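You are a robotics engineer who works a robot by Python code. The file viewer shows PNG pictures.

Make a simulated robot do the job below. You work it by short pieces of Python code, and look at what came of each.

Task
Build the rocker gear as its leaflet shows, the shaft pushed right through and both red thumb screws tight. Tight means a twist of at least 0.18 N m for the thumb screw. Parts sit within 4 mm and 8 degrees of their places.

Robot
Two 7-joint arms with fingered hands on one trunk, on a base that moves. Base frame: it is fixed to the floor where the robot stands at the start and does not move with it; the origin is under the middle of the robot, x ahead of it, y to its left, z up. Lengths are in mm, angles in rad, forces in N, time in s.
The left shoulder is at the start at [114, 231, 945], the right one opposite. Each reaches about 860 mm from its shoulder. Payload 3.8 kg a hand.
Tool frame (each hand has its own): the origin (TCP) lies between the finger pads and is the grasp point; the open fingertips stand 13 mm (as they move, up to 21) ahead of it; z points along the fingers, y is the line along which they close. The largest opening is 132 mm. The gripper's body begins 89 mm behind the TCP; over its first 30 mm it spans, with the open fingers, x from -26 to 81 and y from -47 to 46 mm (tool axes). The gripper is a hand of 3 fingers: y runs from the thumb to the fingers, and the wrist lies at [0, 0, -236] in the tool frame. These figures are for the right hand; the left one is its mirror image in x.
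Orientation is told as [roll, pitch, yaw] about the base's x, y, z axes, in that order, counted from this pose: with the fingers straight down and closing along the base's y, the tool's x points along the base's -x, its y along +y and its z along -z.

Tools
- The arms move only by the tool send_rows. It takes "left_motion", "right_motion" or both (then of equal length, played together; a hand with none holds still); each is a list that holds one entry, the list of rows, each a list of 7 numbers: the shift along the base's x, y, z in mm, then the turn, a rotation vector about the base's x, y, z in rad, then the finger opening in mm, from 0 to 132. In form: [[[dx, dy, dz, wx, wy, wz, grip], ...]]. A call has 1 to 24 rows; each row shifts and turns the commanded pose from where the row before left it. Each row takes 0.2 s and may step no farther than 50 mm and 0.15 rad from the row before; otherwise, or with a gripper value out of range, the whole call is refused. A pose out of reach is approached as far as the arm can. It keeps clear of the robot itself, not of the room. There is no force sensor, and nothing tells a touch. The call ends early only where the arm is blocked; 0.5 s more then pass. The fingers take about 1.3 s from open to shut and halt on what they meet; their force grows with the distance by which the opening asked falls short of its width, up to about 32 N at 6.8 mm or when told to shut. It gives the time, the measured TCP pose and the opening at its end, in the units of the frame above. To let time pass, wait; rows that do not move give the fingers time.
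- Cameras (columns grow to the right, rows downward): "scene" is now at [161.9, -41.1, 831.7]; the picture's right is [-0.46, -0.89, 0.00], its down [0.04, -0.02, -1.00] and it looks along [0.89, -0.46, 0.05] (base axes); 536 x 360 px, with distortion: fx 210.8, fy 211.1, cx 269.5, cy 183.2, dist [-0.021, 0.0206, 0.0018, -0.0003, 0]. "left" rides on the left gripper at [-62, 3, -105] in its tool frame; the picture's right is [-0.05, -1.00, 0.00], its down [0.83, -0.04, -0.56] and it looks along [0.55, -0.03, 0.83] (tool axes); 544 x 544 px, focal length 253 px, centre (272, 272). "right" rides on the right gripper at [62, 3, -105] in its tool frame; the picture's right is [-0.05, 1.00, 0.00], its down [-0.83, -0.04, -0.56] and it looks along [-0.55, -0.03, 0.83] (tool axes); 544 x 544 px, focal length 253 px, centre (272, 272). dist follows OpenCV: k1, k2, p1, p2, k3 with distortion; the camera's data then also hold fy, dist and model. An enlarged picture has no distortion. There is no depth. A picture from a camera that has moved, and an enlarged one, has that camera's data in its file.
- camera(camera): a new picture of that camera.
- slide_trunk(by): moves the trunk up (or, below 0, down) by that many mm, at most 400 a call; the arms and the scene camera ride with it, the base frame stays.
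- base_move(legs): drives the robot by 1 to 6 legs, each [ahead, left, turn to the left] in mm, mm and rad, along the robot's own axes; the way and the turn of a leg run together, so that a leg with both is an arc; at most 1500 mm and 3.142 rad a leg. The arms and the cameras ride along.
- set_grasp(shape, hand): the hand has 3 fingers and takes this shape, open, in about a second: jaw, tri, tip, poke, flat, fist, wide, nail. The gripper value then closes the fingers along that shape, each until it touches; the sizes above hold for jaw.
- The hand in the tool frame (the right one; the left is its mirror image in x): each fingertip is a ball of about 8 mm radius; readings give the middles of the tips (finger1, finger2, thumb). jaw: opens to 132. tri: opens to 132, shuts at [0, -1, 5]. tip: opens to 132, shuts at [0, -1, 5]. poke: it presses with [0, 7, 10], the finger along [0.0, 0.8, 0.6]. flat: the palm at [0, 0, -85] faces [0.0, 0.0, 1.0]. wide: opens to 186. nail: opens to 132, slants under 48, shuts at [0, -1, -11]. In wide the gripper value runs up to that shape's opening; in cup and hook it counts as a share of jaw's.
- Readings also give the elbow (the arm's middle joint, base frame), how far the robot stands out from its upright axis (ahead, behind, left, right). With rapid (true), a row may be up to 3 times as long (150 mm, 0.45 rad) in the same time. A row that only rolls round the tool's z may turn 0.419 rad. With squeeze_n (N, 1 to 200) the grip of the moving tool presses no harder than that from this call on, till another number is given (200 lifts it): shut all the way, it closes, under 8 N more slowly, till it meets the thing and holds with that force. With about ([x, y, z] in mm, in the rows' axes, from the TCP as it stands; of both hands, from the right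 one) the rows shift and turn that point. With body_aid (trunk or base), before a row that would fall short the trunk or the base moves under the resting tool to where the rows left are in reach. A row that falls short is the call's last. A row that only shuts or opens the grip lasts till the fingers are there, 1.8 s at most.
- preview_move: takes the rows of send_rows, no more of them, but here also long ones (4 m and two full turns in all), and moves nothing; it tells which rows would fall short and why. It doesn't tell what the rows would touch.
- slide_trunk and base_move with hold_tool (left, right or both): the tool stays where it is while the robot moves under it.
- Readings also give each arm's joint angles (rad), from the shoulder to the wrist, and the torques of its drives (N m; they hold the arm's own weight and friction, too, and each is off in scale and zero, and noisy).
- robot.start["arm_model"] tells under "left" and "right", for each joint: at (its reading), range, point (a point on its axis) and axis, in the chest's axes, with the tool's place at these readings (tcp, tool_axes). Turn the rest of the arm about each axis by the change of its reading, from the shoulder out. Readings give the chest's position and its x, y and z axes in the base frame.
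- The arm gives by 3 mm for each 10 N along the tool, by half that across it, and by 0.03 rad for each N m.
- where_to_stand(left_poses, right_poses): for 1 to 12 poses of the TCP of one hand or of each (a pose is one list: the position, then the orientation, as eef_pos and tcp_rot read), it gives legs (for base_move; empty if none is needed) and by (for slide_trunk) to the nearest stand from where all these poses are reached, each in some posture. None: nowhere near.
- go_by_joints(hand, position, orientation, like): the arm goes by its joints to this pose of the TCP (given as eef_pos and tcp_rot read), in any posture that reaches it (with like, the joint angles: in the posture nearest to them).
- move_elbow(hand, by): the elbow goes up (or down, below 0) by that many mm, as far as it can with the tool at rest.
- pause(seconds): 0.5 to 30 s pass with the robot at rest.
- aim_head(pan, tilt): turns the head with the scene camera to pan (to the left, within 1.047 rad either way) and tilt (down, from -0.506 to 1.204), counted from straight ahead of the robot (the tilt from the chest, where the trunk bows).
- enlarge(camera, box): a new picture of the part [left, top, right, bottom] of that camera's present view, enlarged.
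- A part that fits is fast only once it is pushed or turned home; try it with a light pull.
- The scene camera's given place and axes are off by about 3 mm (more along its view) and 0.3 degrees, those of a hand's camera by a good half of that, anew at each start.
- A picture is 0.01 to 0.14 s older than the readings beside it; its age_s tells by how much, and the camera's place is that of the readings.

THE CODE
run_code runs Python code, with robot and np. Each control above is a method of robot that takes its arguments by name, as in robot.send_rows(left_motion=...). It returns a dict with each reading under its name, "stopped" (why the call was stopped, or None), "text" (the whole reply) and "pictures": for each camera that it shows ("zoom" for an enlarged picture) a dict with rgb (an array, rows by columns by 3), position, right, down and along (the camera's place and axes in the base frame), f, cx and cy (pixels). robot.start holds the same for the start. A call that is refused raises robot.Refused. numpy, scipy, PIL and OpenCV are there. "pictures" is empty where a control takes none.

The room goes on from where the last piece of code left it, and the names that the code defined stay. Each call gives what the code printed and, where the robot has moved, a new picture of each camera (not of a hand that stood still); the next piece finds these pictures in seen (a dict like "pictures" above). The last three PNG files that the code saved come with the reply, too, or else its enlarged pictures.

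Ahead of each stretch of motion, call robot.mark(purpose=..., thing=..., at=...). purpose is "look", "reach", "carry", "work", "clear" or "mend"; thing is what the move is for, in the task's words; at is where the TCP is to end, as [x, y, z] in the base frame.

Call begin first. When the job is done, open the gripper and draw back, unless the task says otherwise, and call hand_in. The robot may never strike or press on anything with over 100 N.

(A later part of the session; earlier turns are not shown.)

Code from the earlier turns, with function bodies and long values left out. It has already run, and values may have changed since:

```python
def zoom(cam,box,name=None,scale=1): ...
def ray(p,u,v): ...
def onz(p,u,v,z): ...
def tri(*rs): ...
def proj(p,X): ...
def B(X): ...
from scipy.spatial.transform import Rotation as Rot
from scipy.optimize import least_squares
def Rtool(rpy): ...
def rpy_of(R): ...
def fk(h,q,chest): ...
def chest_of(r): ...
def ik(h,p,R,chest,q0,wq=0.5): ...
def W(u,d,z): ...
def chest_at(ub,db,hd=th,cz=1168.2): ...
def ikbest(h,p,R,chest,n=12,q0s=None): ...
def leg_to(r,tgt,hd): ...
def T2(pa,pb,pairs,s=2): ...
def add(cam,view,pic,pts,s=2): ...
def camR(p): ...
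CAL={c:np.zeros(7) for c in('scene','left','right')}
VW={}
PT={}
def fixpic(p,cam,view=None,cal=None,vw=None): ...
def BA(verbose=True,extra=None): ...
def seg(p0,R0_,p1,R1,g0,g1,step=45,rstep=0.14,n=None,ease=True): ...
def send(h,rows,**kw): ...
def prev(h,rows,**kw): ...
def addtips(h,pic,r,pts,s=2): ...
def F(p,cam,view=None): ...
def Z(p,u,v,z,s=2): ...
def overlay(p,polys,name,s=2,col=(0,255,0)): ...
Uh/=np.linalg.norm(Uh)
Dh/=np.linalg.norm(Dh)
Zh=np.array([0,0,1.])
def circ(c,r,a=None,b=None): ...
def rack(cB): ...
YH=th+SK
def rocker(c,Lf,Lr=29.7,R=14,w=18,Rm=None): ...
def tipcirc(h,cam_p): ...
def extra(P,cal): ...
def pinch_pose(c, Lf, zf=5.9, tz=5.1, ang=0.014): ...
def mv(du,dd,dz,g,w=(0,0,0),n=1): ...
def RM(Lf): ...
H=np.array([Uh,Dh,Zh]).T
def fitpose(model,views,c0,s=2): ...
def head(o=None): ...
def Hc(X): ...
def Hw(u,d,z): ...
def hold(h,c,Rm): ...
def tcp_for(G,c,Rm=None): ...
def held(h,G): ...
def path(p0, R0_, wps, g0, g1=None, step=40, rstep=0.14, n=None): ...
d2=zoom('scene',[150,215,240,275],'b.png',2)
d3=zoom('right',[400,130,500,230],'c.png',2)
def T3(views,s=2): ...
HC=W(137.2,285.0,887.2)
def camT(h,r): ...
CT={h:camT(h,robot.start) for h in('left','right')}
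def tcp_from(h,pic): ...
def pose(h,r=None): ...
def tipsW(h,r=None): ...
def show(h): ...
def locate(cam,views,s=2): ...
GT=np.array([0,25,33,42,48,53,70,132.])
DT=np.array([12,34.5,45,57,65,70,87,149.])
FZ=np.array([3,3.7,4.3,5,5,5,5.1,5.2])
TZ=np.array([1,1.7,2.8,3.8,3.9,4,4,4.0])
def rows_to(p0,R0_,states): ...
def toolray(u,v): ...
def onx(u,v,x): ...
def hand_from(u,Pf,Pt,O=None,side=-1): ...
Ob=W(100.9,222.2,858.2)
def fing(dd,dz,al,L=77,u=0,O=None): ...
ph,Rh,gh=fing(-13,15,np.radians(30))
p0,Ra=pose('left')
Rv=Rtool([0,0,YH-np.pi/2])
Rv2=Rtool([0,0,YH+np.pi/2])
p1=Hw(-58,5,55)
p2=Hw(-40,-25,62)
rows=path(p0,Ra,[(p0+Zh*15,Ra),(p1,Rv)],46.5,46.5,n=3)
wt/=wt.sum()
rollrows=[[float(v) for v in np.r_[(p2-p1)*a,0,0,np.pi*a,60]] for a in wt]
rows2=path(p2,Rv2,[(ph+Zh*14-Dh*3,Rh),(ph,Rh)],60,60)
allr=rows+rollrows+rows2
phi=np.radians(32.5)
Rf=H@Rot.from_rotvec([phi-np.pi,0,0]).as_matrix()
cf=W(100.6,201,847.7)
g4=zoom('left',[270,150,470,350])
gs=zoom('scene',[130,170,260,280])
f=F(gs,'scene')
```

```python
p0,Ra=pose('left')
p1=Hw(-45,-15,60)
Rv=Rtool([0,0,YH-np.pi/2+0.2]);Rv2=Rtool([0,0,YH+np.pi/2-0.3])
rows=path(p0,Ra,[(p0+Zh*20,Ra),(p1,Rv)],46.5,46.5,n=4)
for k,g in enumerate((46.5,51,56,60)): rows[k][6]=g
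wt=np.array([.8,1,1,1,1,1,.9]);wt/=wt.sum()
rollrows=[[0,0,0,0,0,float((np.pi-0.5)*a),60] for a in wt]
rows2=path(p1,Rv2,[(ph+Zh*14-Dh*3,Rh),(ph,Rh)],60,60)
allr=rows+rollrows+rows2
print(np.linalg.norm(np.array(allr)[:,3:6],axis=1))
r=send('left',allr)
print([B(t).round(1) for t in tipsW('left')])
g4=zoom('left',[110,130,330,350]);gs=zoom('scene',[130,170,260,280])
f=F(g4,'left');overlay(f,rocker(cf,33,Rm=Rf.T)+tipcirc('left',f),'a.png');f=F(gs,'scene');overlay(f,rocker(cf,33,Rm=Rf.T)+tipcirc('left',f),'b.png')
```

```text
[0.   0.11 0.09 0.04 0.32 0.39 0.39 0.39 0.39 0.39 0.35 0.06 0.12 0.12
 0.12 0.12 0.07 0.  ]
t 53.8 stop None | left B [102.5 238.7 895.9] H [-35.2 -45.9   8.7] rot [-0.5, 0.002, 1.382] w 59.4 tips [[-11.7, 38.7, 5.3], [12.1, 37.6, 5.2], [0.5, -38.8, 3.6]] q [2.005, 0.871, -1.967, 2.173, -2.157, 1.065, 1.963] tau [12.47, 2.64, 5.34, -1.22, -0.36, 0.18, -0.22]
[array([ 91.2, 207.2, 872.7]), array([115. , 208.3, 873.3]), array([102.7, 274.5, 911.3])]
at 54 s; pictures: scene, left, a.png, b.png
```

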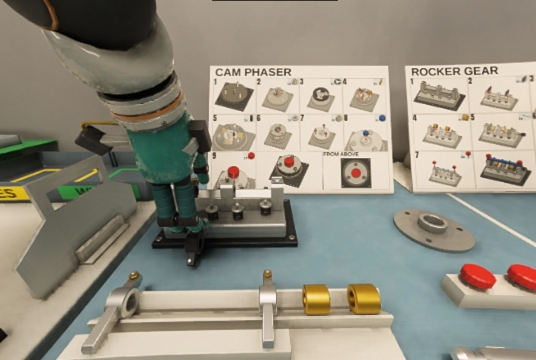

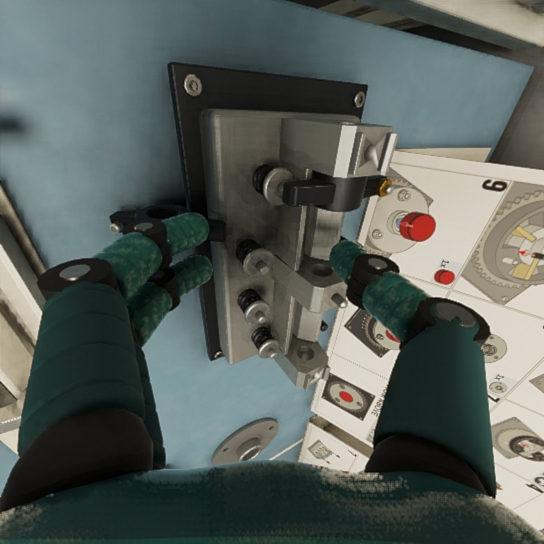

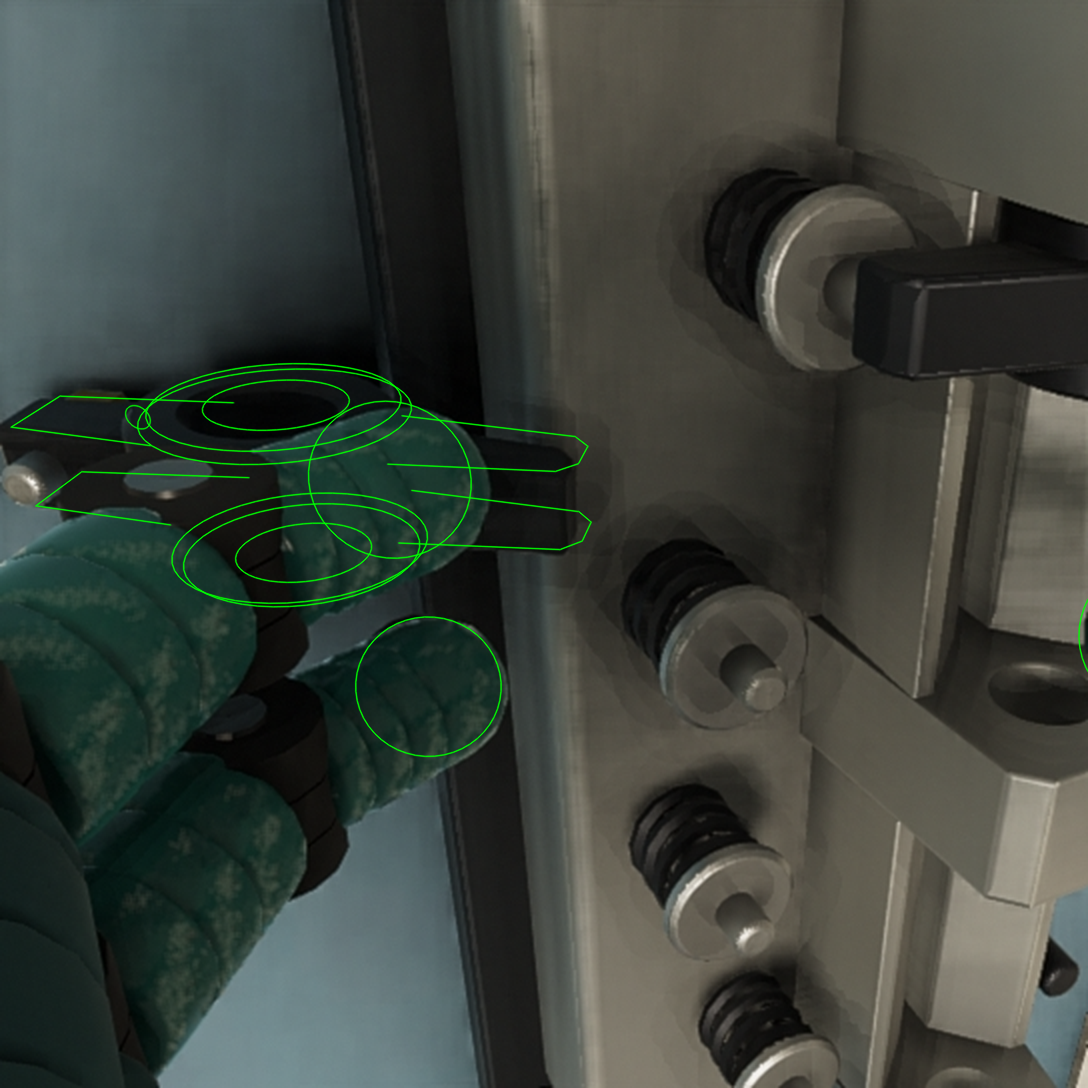

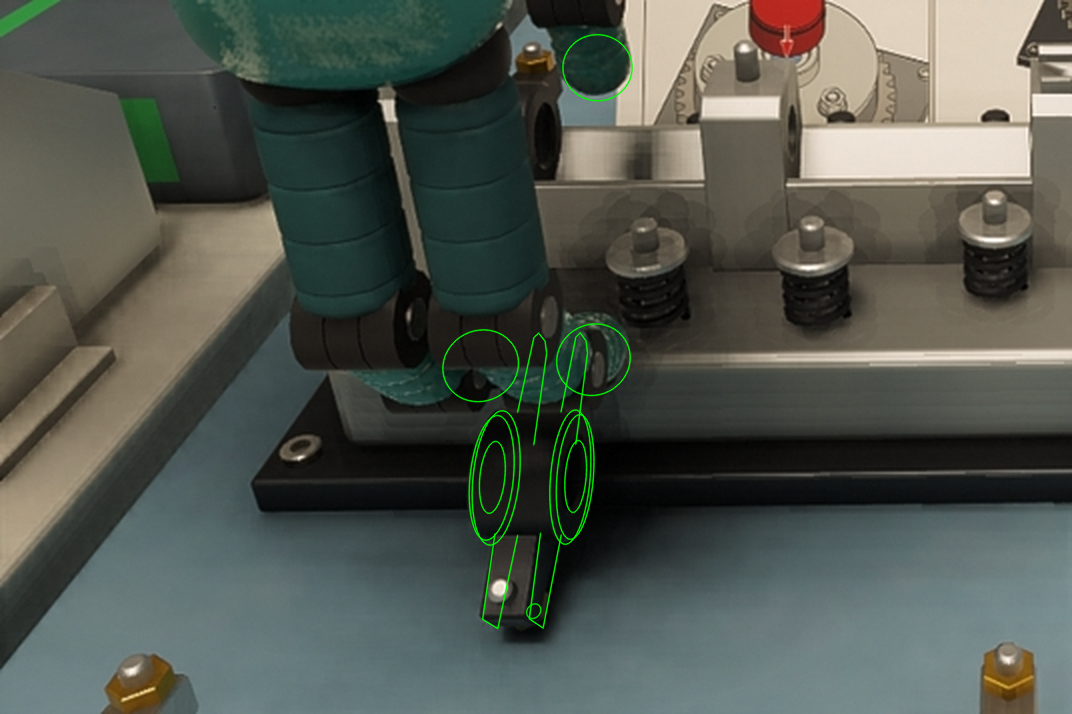

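```python
k3=zoom('left',[165,50,385,270],'a.png',2)
p,R=pose('left')
fl=F(g4,'left');fs=F(gs,'scene')
def f(x):
    y,z,w=x
    return np.r_[proj(fl,p+R@[-12-w,y,z])[0]-np.array([168,478])/2,proj(fl,p+R@[12-w,y,z])[0]-np.array([237,715])/2,proj(fs,p+R@[12+w,y,z])[0]-np.array([597,372])/2]
s=least_squares(f,[45,-15,10]);print('dip',s.x,s.fun)
```

```text
dip [ 49.77 -14.09   8.2 ] [ 2.54 -1.74 -2.33  2.77  1.37  1.59]
at 54 s; pictures: a.png
```

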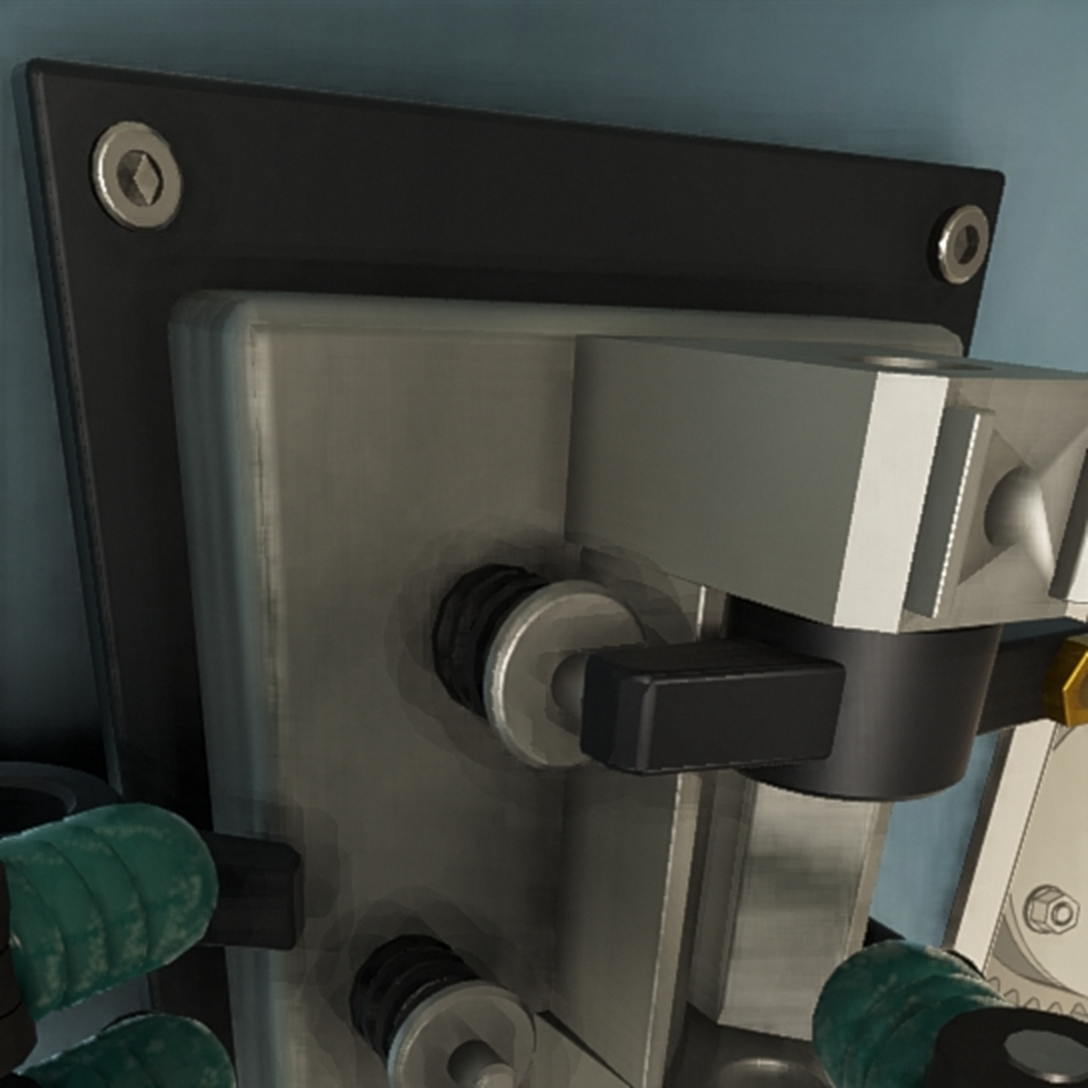

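```python
VW['l6']=locate('left',[(k3,{'FL':(140,177),'plFL':(35,64),'pedLfL':(877,374),'pedLfR':(833,625)}),(g4,{'V2':(766,691),'V3':(753,937),'pedMfL':(1008,772),'pedMfR':(989,900),'x_screw':(20,486)})])
f=F(g4,'left','l6');overlay(f,rocker(cf,33,Rm=Rf.T),'a.png')
print([B(t+VW['l6'][:3]).round(1) for t in tipsW('left')])
```

```text
cam corr H [0.84 1.16 0.19] [ 3.1 -1.6  0.2] res [-0.1 -0.1 -0.3 -0.   0.2  0.2 -0.2  0.3  0.1 -0.2  0.2  0.1  0.2  0.2
 -0.7 -0.1  1.  -0.4]
[array([ 92. , 208.3, 872.9]), array([115.8, 209.5, 873.5]), array([103.5, 275.7, 911.5])]
at 54 s; pictures: a.png
```

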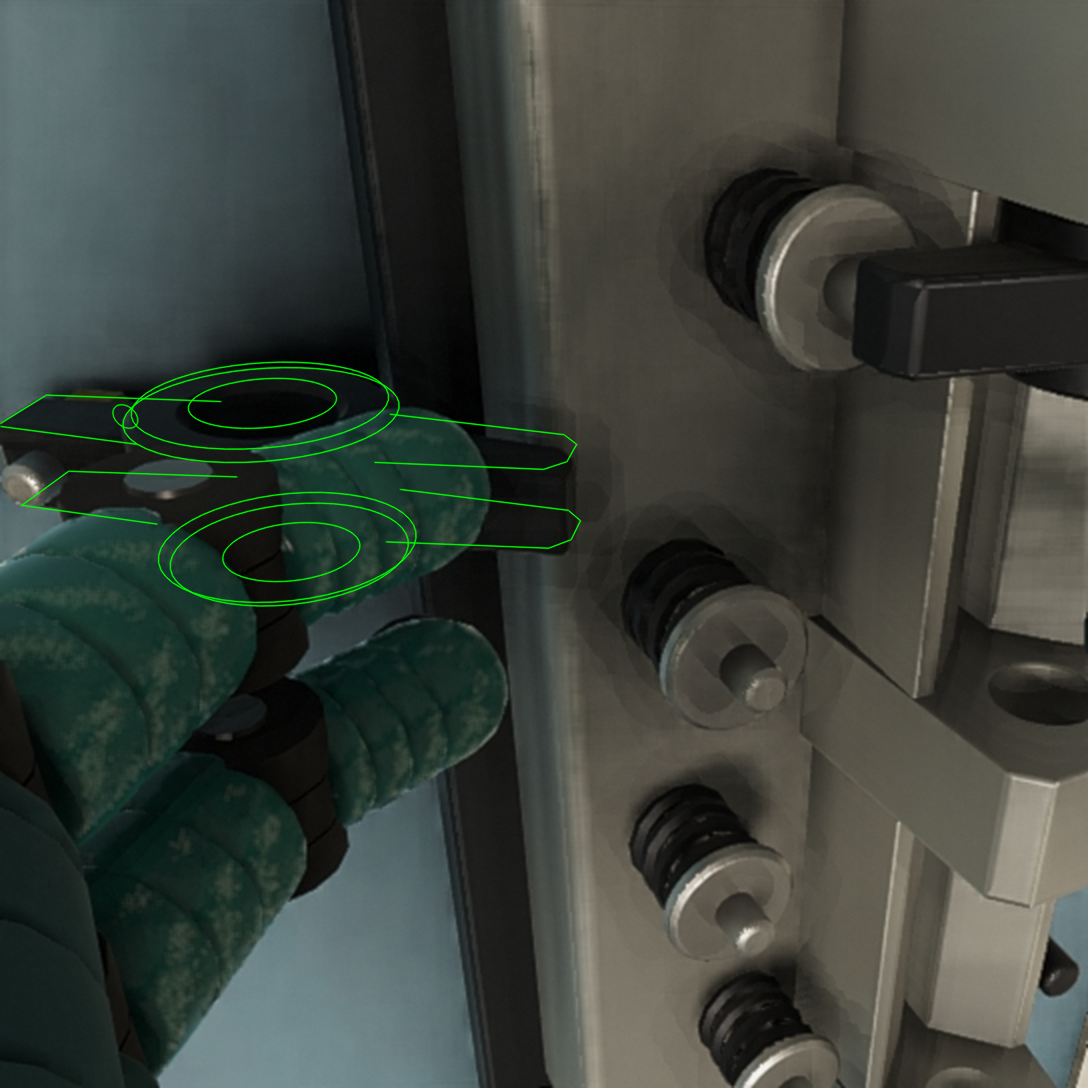

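```python
Ob2=Ob-H@np.array([0.5,1.1,0.2])
al=np.radians(27)
p0,Ra=pose('left')
S_=[fing(-11.5,13.5,al,94,O=Ob2),fing(-9,10.5,al,94,O=Ob2),fing(-6,7,al,94,O=Ob2),fing(-3,3.5,al,94,O=Ob2),fing(-0.3,-0.3,al,94,O=Ob2)]
rows=rows_to(p0,Ra,S_);print(np.array(rows))
r=send('left',rows)
print([B(t+VW['l6'][:3]).round(1) for t in tipsW('left')])
g4=zoom('left',[90,150,270,330]);gs=zoom('scene',[130,190,250,290])
f=F(g4,'left','l6');overlay(f,rocker(cf,33,Rm=Rf.T)+tipcirc('left',f),'a.png');f=F(gs,'scene');overlay(f,rocker(cf,33,Rm=Rf.T)+tipcirc('left',f),'b.png')
e3=zoom('right',[435,145,525,235]);f=F(e3,'right','r0');overlay(f,rocker(cf,33,Rm=Rf.T)+tipcirc('left',f),'c.png')
```

```text
[[10.66  0.36  0.84  0.01  0.04  0.   77.  ]
 [ 2.46 -0.46 -3.    0.    0.    0.   77.  ]
 [ 2.95 -0.56 -3.5   0.    0.    0.   77.  ]
 [ 2.95 -0.56 -3.5   0.    0.    0.   77.  ]
 [ 2.65 -0.5  -3.8   0.    0.    0.   77.  ]]
t 55.3 stop None | left B [ 98.2 260.8 883. ] H [-39.3 -23.8  -4.2] rot [-0.458, -0.001, 1.383] w 76.8 tips [[-11.9, 46.5, 5.4], [11.8, 46.8, 4.8], [-0.3, -47.2, 3.8]] q [1.976, 0.86, -1.965, 2.063, -2.087, 1.002, 1.848] tau [13.38, 2.81, 5.58, -2.27, -0.47, 0.19, -0.19]
[array([ 87.5, 222.5, 857.8]), array([111.2, 222.2, 858.2]), array([ 98.3, 306. , 900.6])]
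at 55 s; pictures: scene, left, a.png, b.png, c.png
```

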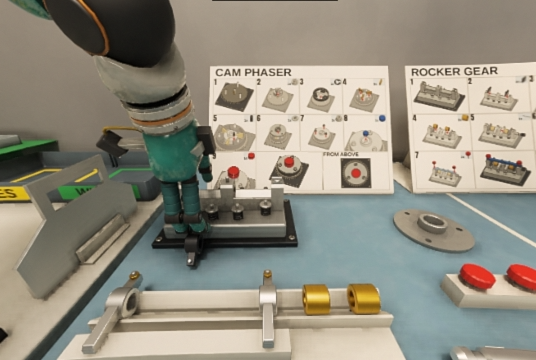

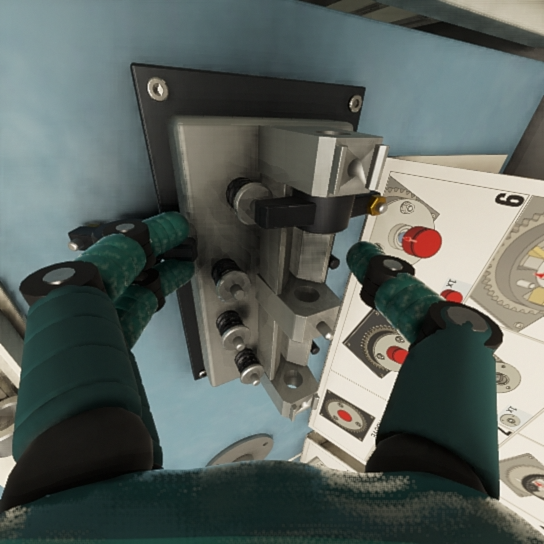

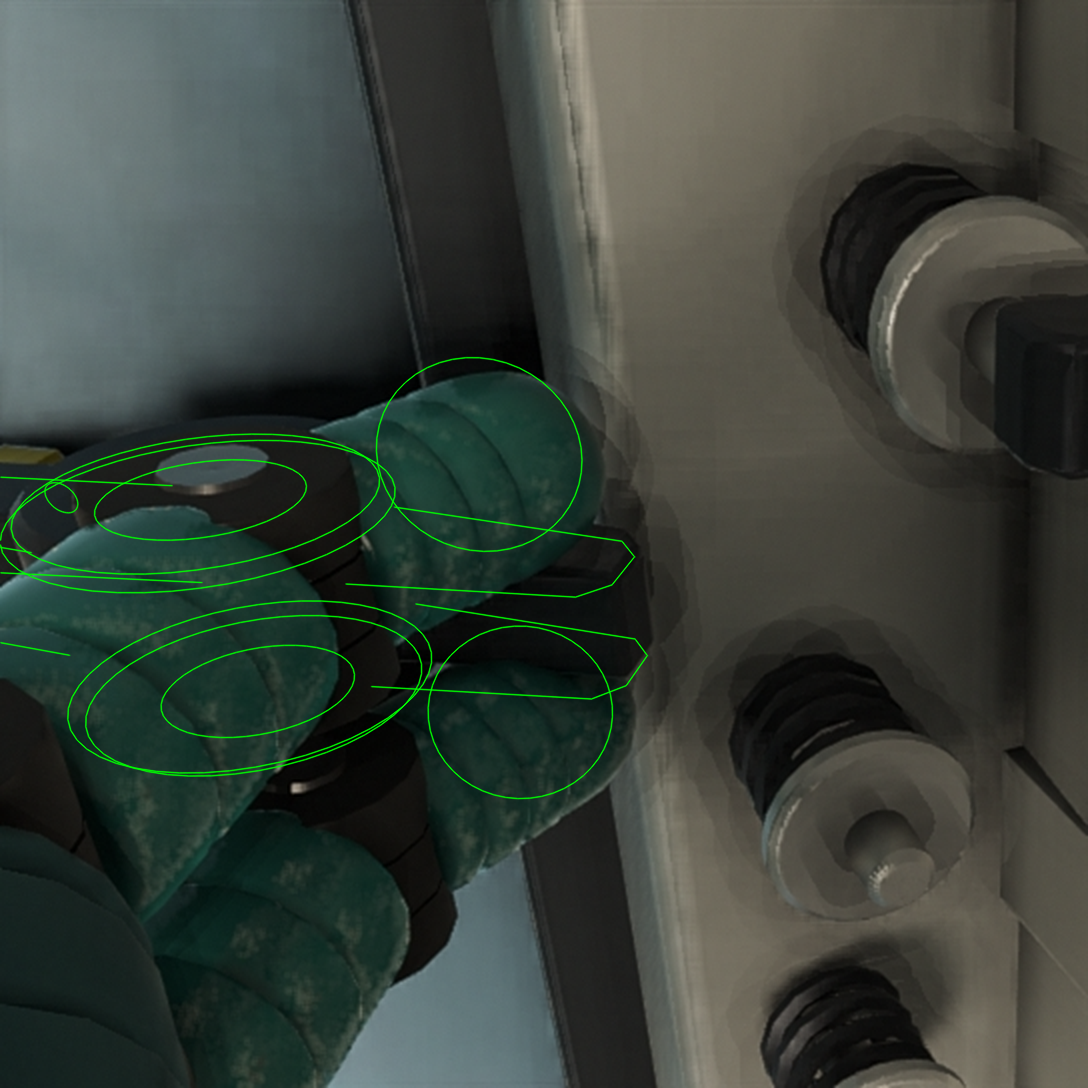

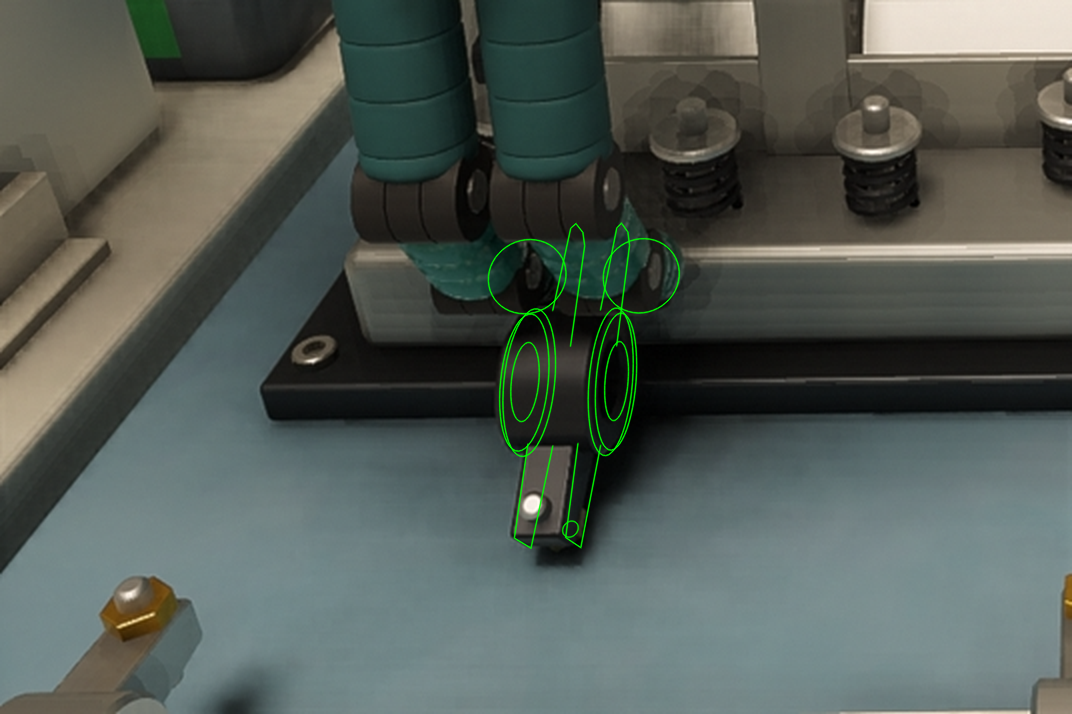

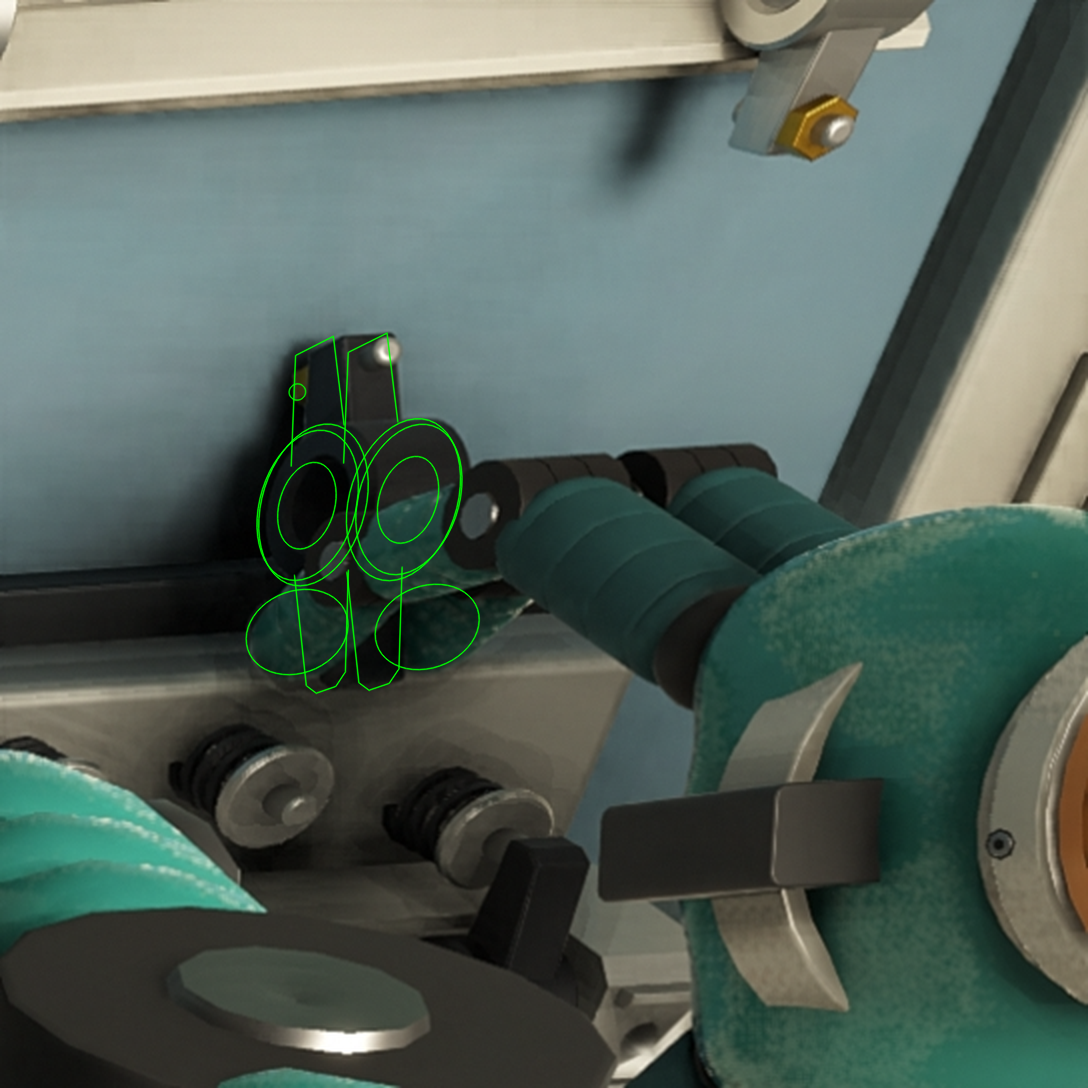

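```python
Oz=W(99.3,0,0)-H@np.array([0.8,1.1,0.2])
def fabs(d,z,aldeg,L,u=99.3):
    O=W(u,d,z)-H@np.array([0.8,1.1,0.2]);return fing(0,0,np.radians(aldeg),L,O=O)
p0,Ra=pose('left')
S_=[fabs(217,862.5,27,94),fabs(208.5,867.3,27,94),fabs(197,872,26,94),fabs(184,874.2,24,94),fabs(170,874.2,22,94),fabs(157,873,19,94)]
rows=rows_to(p0,Ra,S_)
r=send('left',rows)
print([B(t+VW['l6'][:3]).round(1) for t in tipsW('left')])
g4=zoom('left',[90,130,290,330],'a.png',2);gs=zoom('scene',[110,200,250,310],'b.png',2)
e3=zoom('right',[435,125,535,225],'c.png',2)
```

```text
t 57.0 stop None | left B [ 97.7 200.7 893.6] H [-40.5 -83.9   6.4] rot [-0.324, -0.0, 1.383] w 77.5 tips [[-12.1, 45.7, 4.9], [12.9, 46.2, 4.5], [-0.3, -47.2, 3.8]] q [2.026, 0.901, -1.957, 2.19, -1.927, 1.014, 1.836] tau [12.65, 2.49, 5.55, -1.45, -0.27, 0.07, -0.19]
[array([ 86.9, 160. , 874.6]), array([111.9, 159.6, 874.8]), array([ 97.8, 247.8, 905.3])]
at 57 s; pictures: scene, left, a.png, b.png, c.png
```

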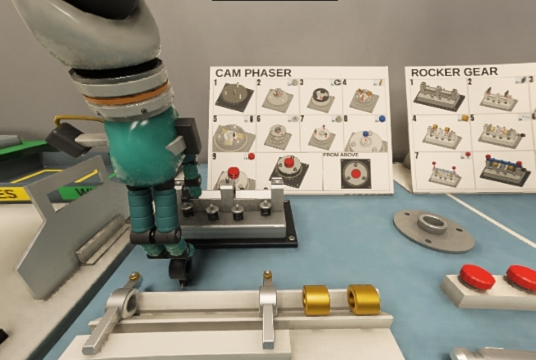

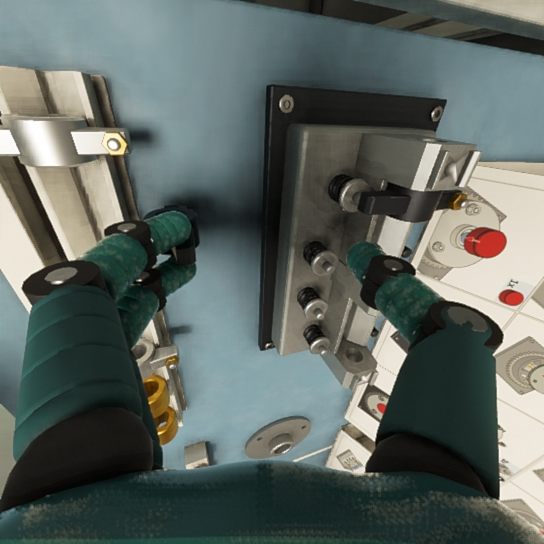

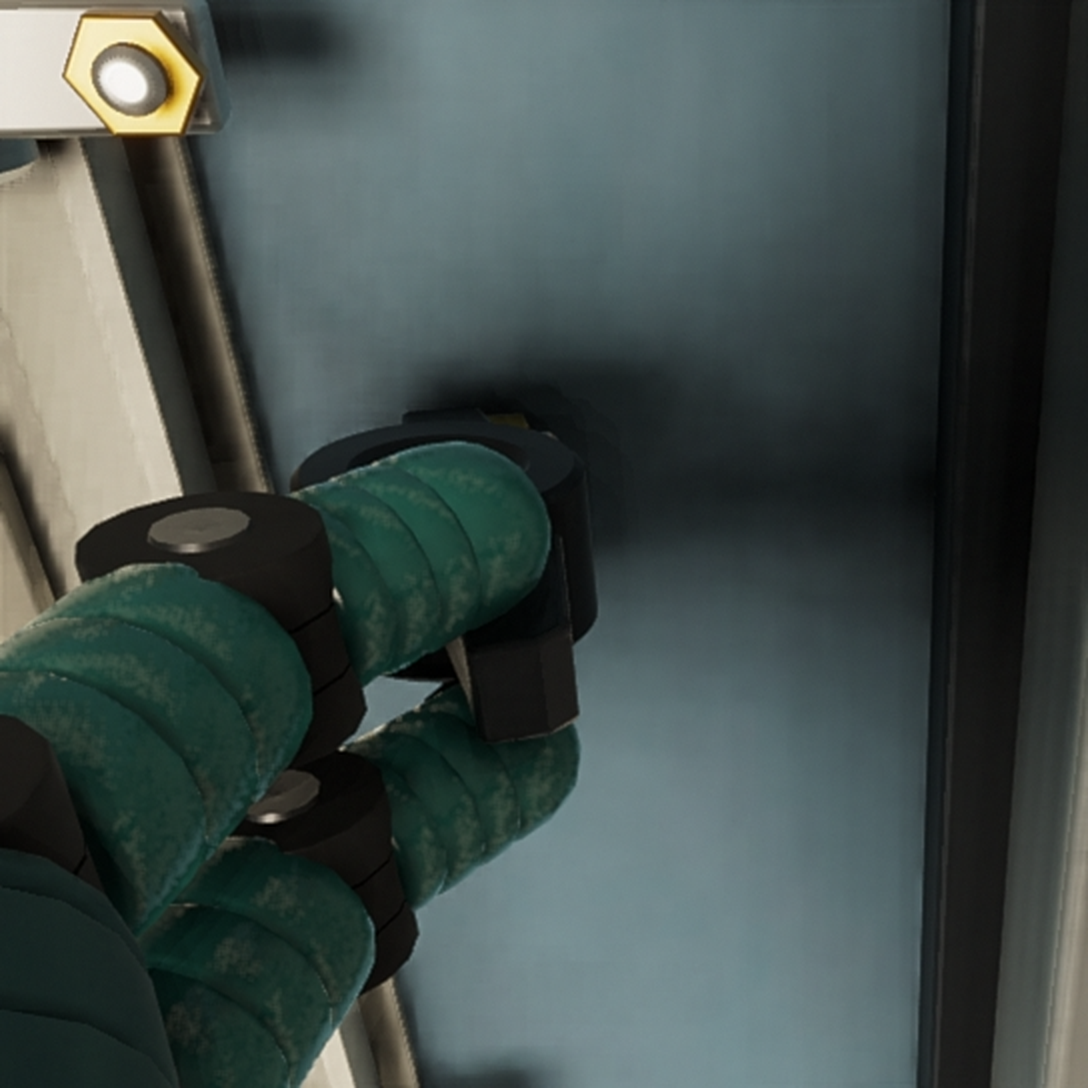

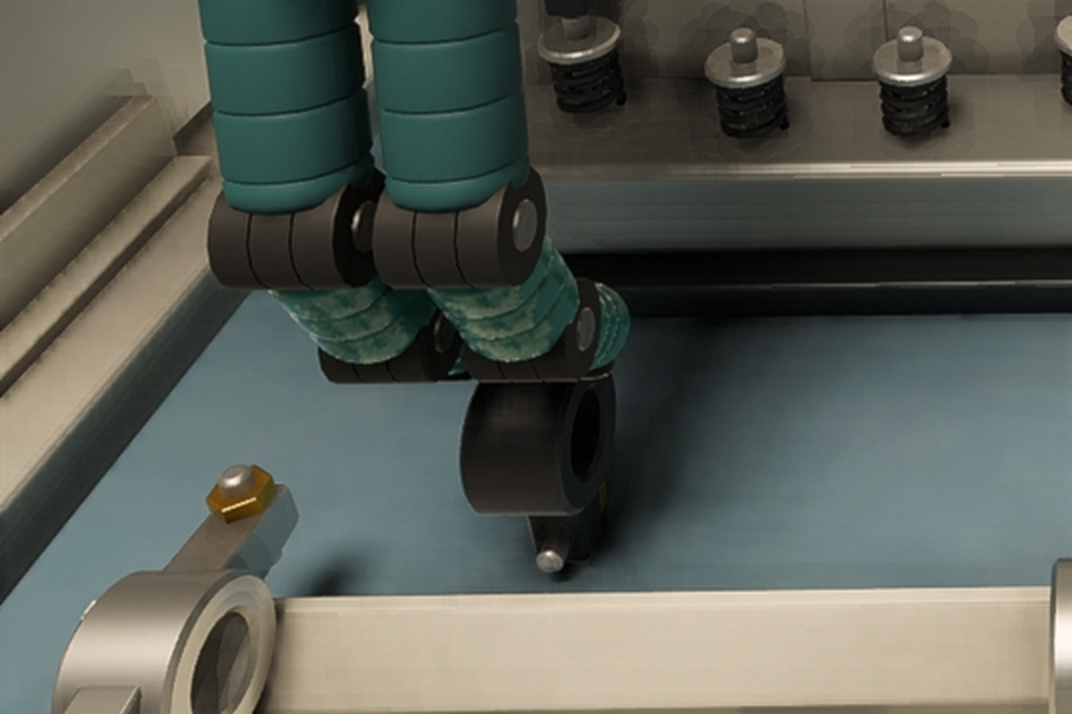

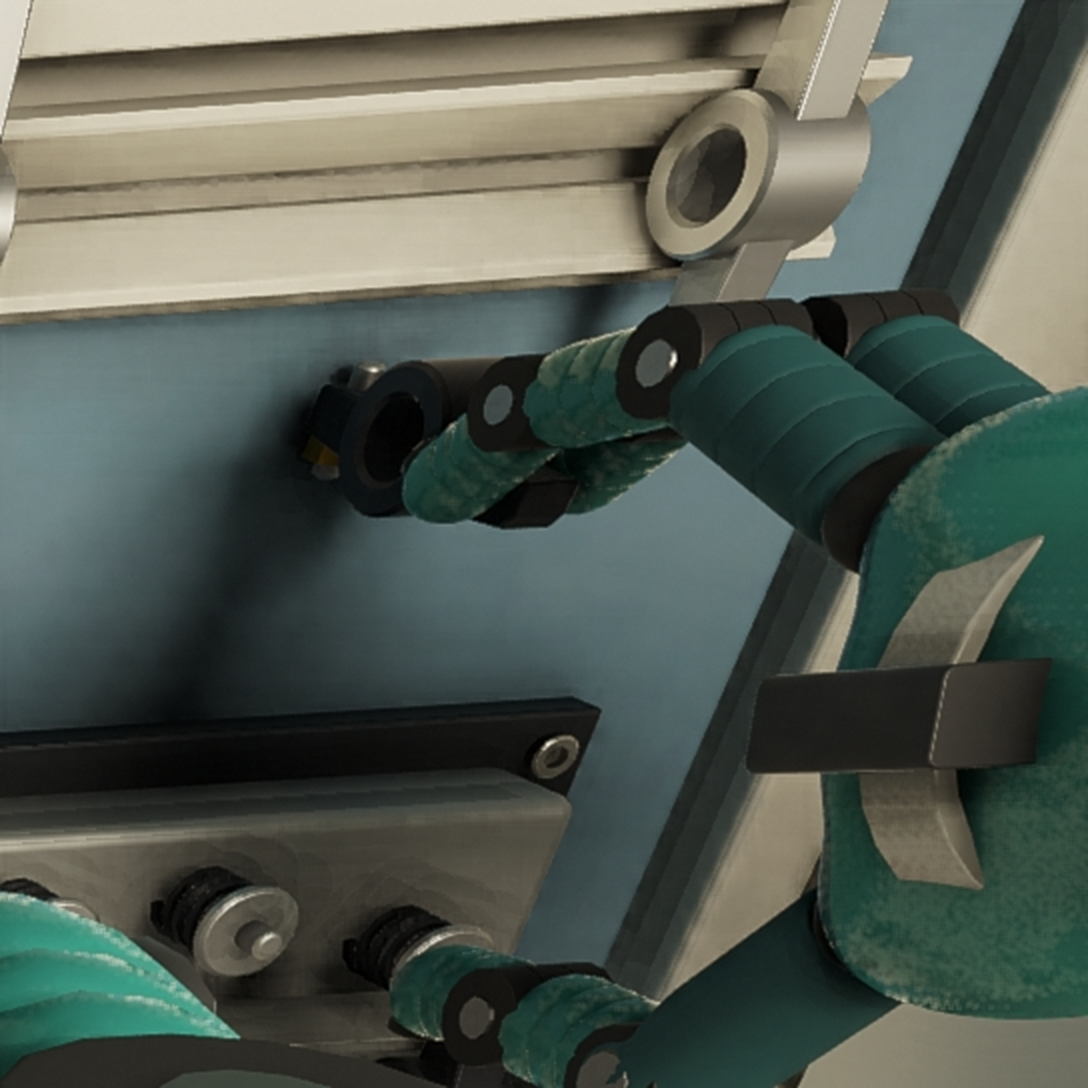

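```python
p0,Ra=pose('left')
S_=[fabs(148,874.8,17,89),fabs(138,874,14,85),fabs(129,871.8,11,81),fabs(121,868,8,77),fabs(114,863,4,73),fabs(109,857.8,0,69)]
rows=rows_to(p0,Ra,S_);print(np.array(rows))
r=send('left',rows)
print([B(t+VW['l6'][:3]).round(1) for t in tipsW('left')])
g4=zoom('left',[170,170,370,370],'a.png',2);gs=zoom('scene',[90,220,230,340],'b.png',2)
e3=zoom('right',[435,105,535,205],'c.png',2)
```

```text
[[-12.69   2.2   -1.75   0.01   0.04   0.    72.  ]
 [-10.88   2.17  -3.45   0.01   0.05   0.    68.  ]
 [-10.05   2.    -4.7    0.01   0.05   0.    64.  ]
 [ -9.22   1.83  -6.12   0.01   0.05  -0.    60.  ]
 [ -8.24   1.64  -7.77   0.01   0.07   0.    56.  ]
 [ -6.47   1.28  -7.73   0.01   0.07  -0.    52.  ]]
t 58.7 stop None | left B [ 98.2 141.2 860.2] H [ -40.6 -143.4  -27. ] rot [0.018, -0.0, 1.385] w 51.6 tips [[-11.7, 34.2, 5.5], [12.4, 34.0, 5.3], [0.2, -34.5, 3.8]] q [1.955, 0.883, -1.937, 2.105, -1.543, 0.97, 1.557] tau [13.04, 2.52, 5.46, -0.77, -0.06, 0.09, -0.18]
[array([ 87.8, 107.9, 855.6]), array([111.9, 108.4, 855.8]), array([ 98.9, 176.8, 856. ])]
at 59 s; pictures: scene, left, a.png, b.png, c.png
```

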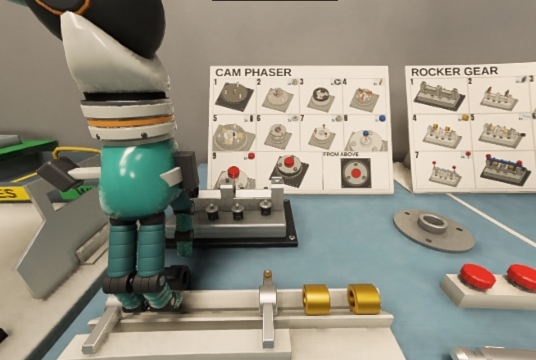

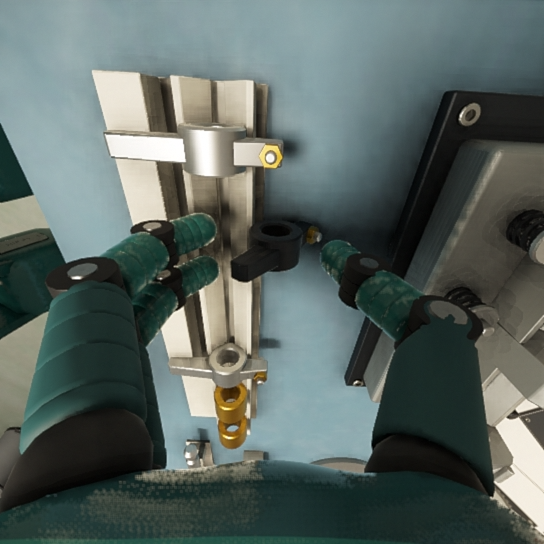

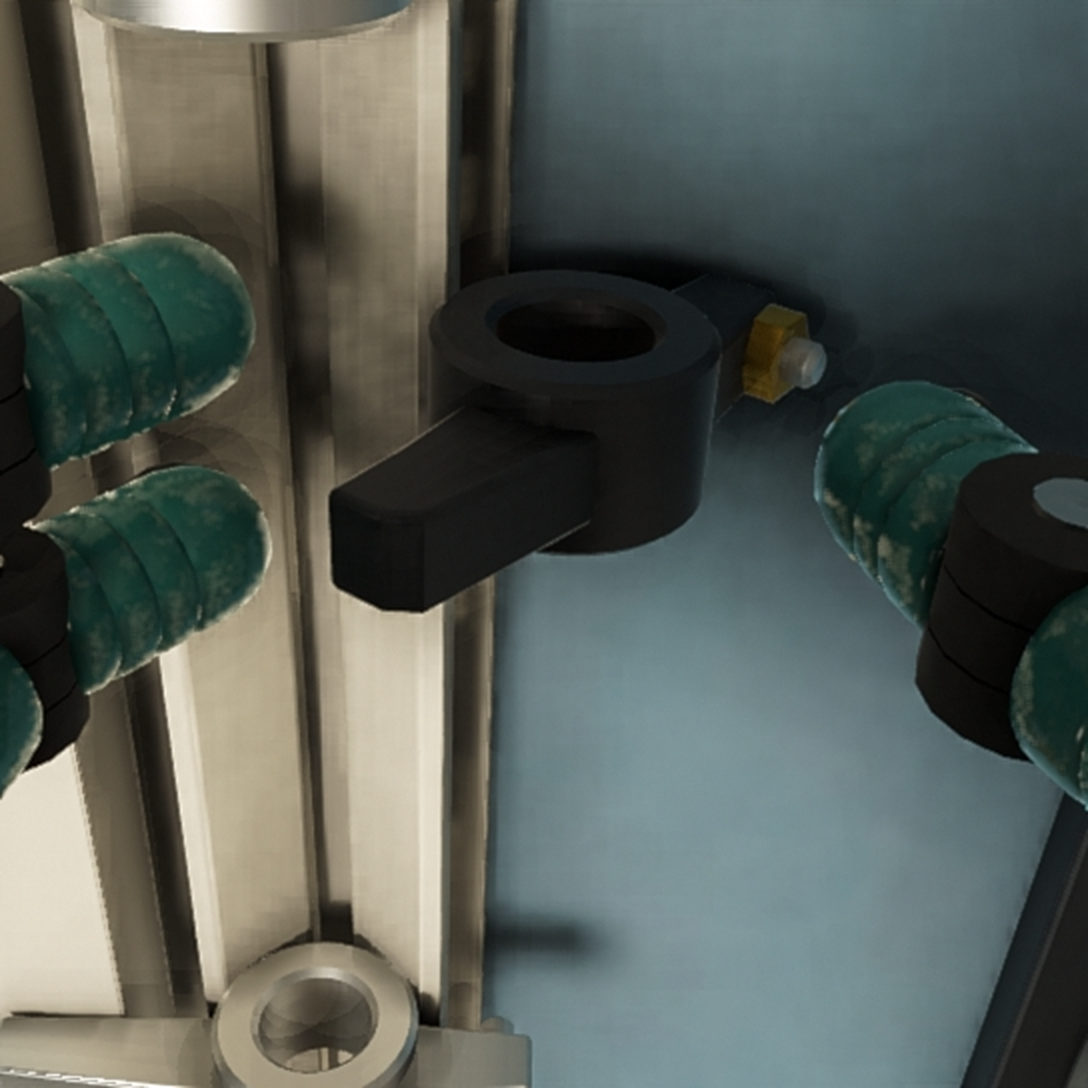

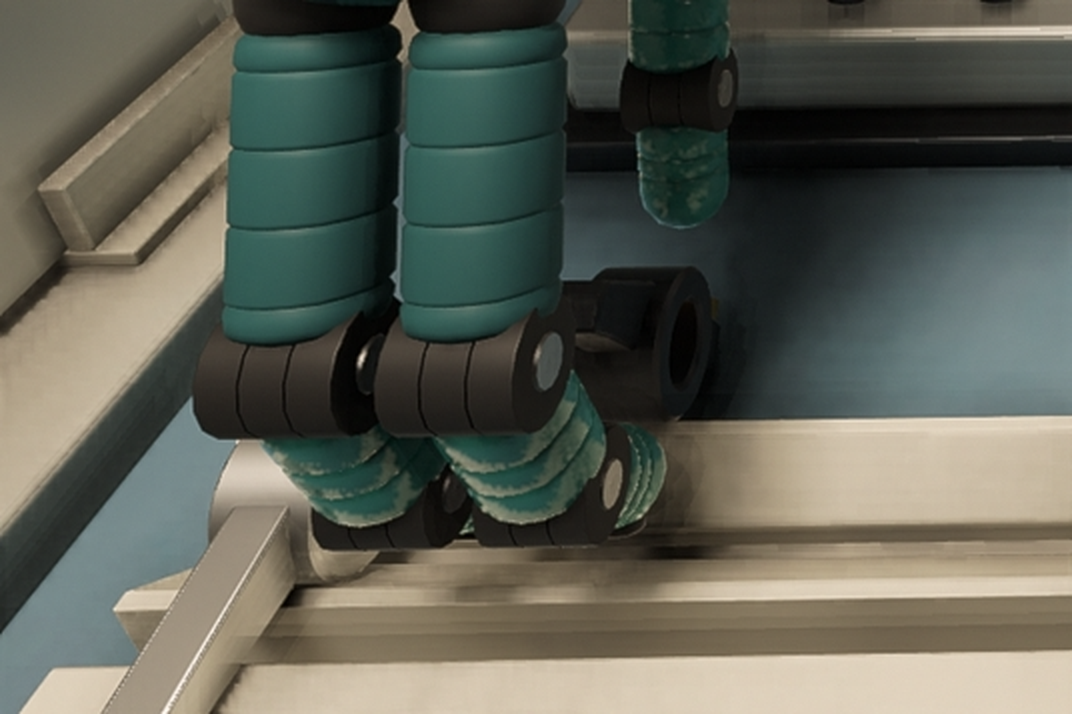

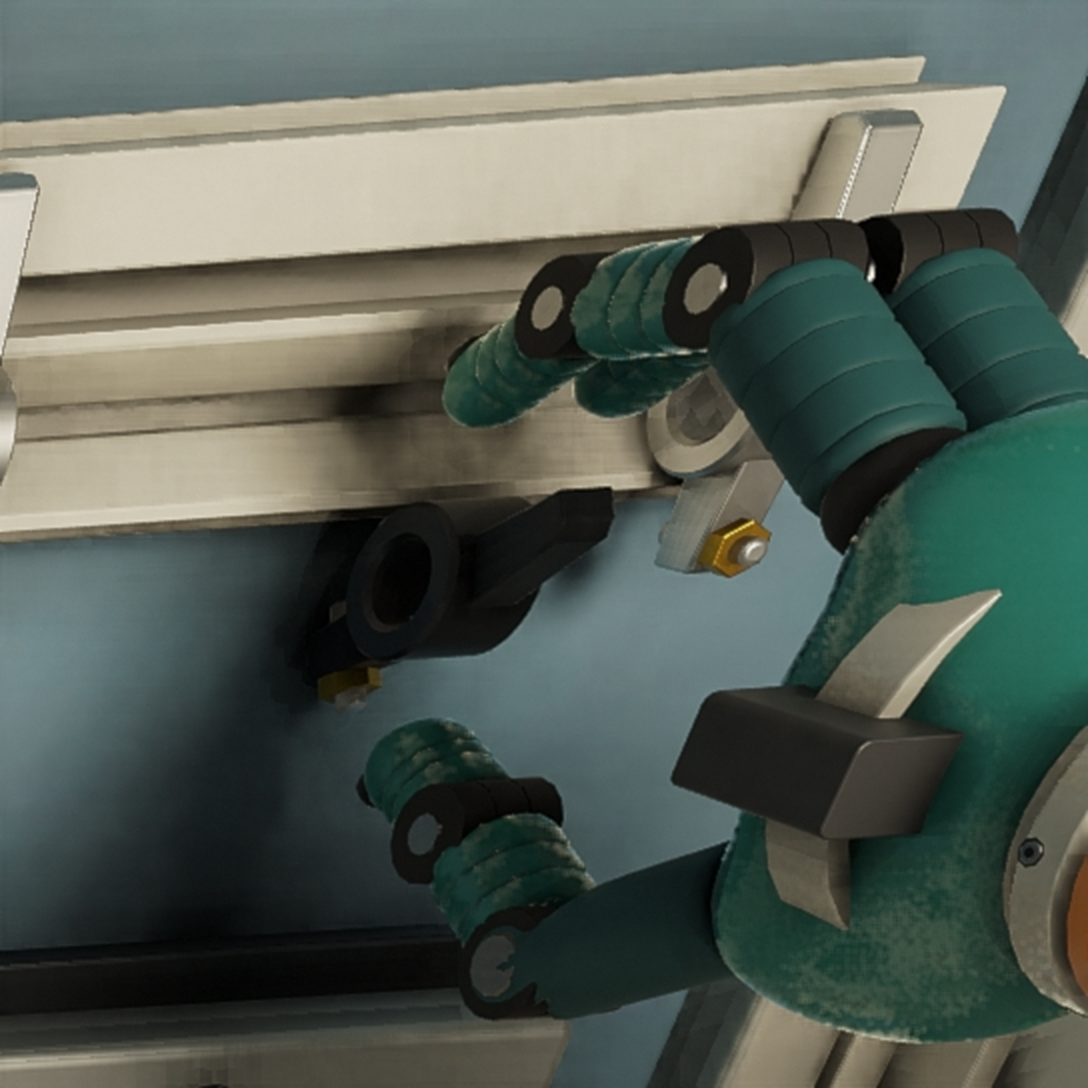

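```python
def fitpose(model,views,c0,s=2,r0=(0,0,0)):
    def f(x):
        Rm=H@Rot.from_rotvec(x[3:]).as_matrix();res=[]
        for p,pts in views:
            for k,uv in pts.items():
                X=x[:3]+Rm@np.array(model[k]);dist=(X-p['position'])@p['along']
                res.append((proj(p,X)[0]-(np.array(uv)+.5)/s)/p['f']*dist)
        return np.r_[np.concatenate(res),(x[3:]-r0)*1.0]
    s_=least_squares(f,np.r_[c0,r0],loss='soft_l1',f_scale=0.3)
    print('fit',B(s_.x[:3]).round(2),'rot(u,d,z) deg',np.degrees(s_.x[3:]).round(1),'rms',np.sqrt(np.mean(s_.fun**2)).round(2))
    return s_.x[:3],H@Rot.from_rotvec(s_.x[3:]).as_matrix()
vl=(F(g4,'left','l6'),{'nut':(811,365),'rL':(594,434),'rR':(590,524),'tL':(424,520),'tR':(423,609),'fL':(575,321)})
vs=(F(gs,'scene'),{'fR':(687,342)})
vr=(F(e3,'right','r0'),{'fR':(396,579),'nut':(352,699)})
c,Rm=fitpose(RM(33),[vl,vs,vr],W(100,144,846),r0=(-0.9,0,0))
for v,n in((vl,'a.png'),(vs,'b.png'),(vr,'c.png')): overlay(v[0],rocker(c,33,Rm=Rm.T)+tipcirc('left',v[0]),n)
cf,Rf=c,Rm
```

```text
fit [ 97.83 144.75 847.04] rot(u,d,z) deg [-56.1   1.7  -0.9] rms 0.7
at 59 s; pictures: a.png, b.png, c.png
```

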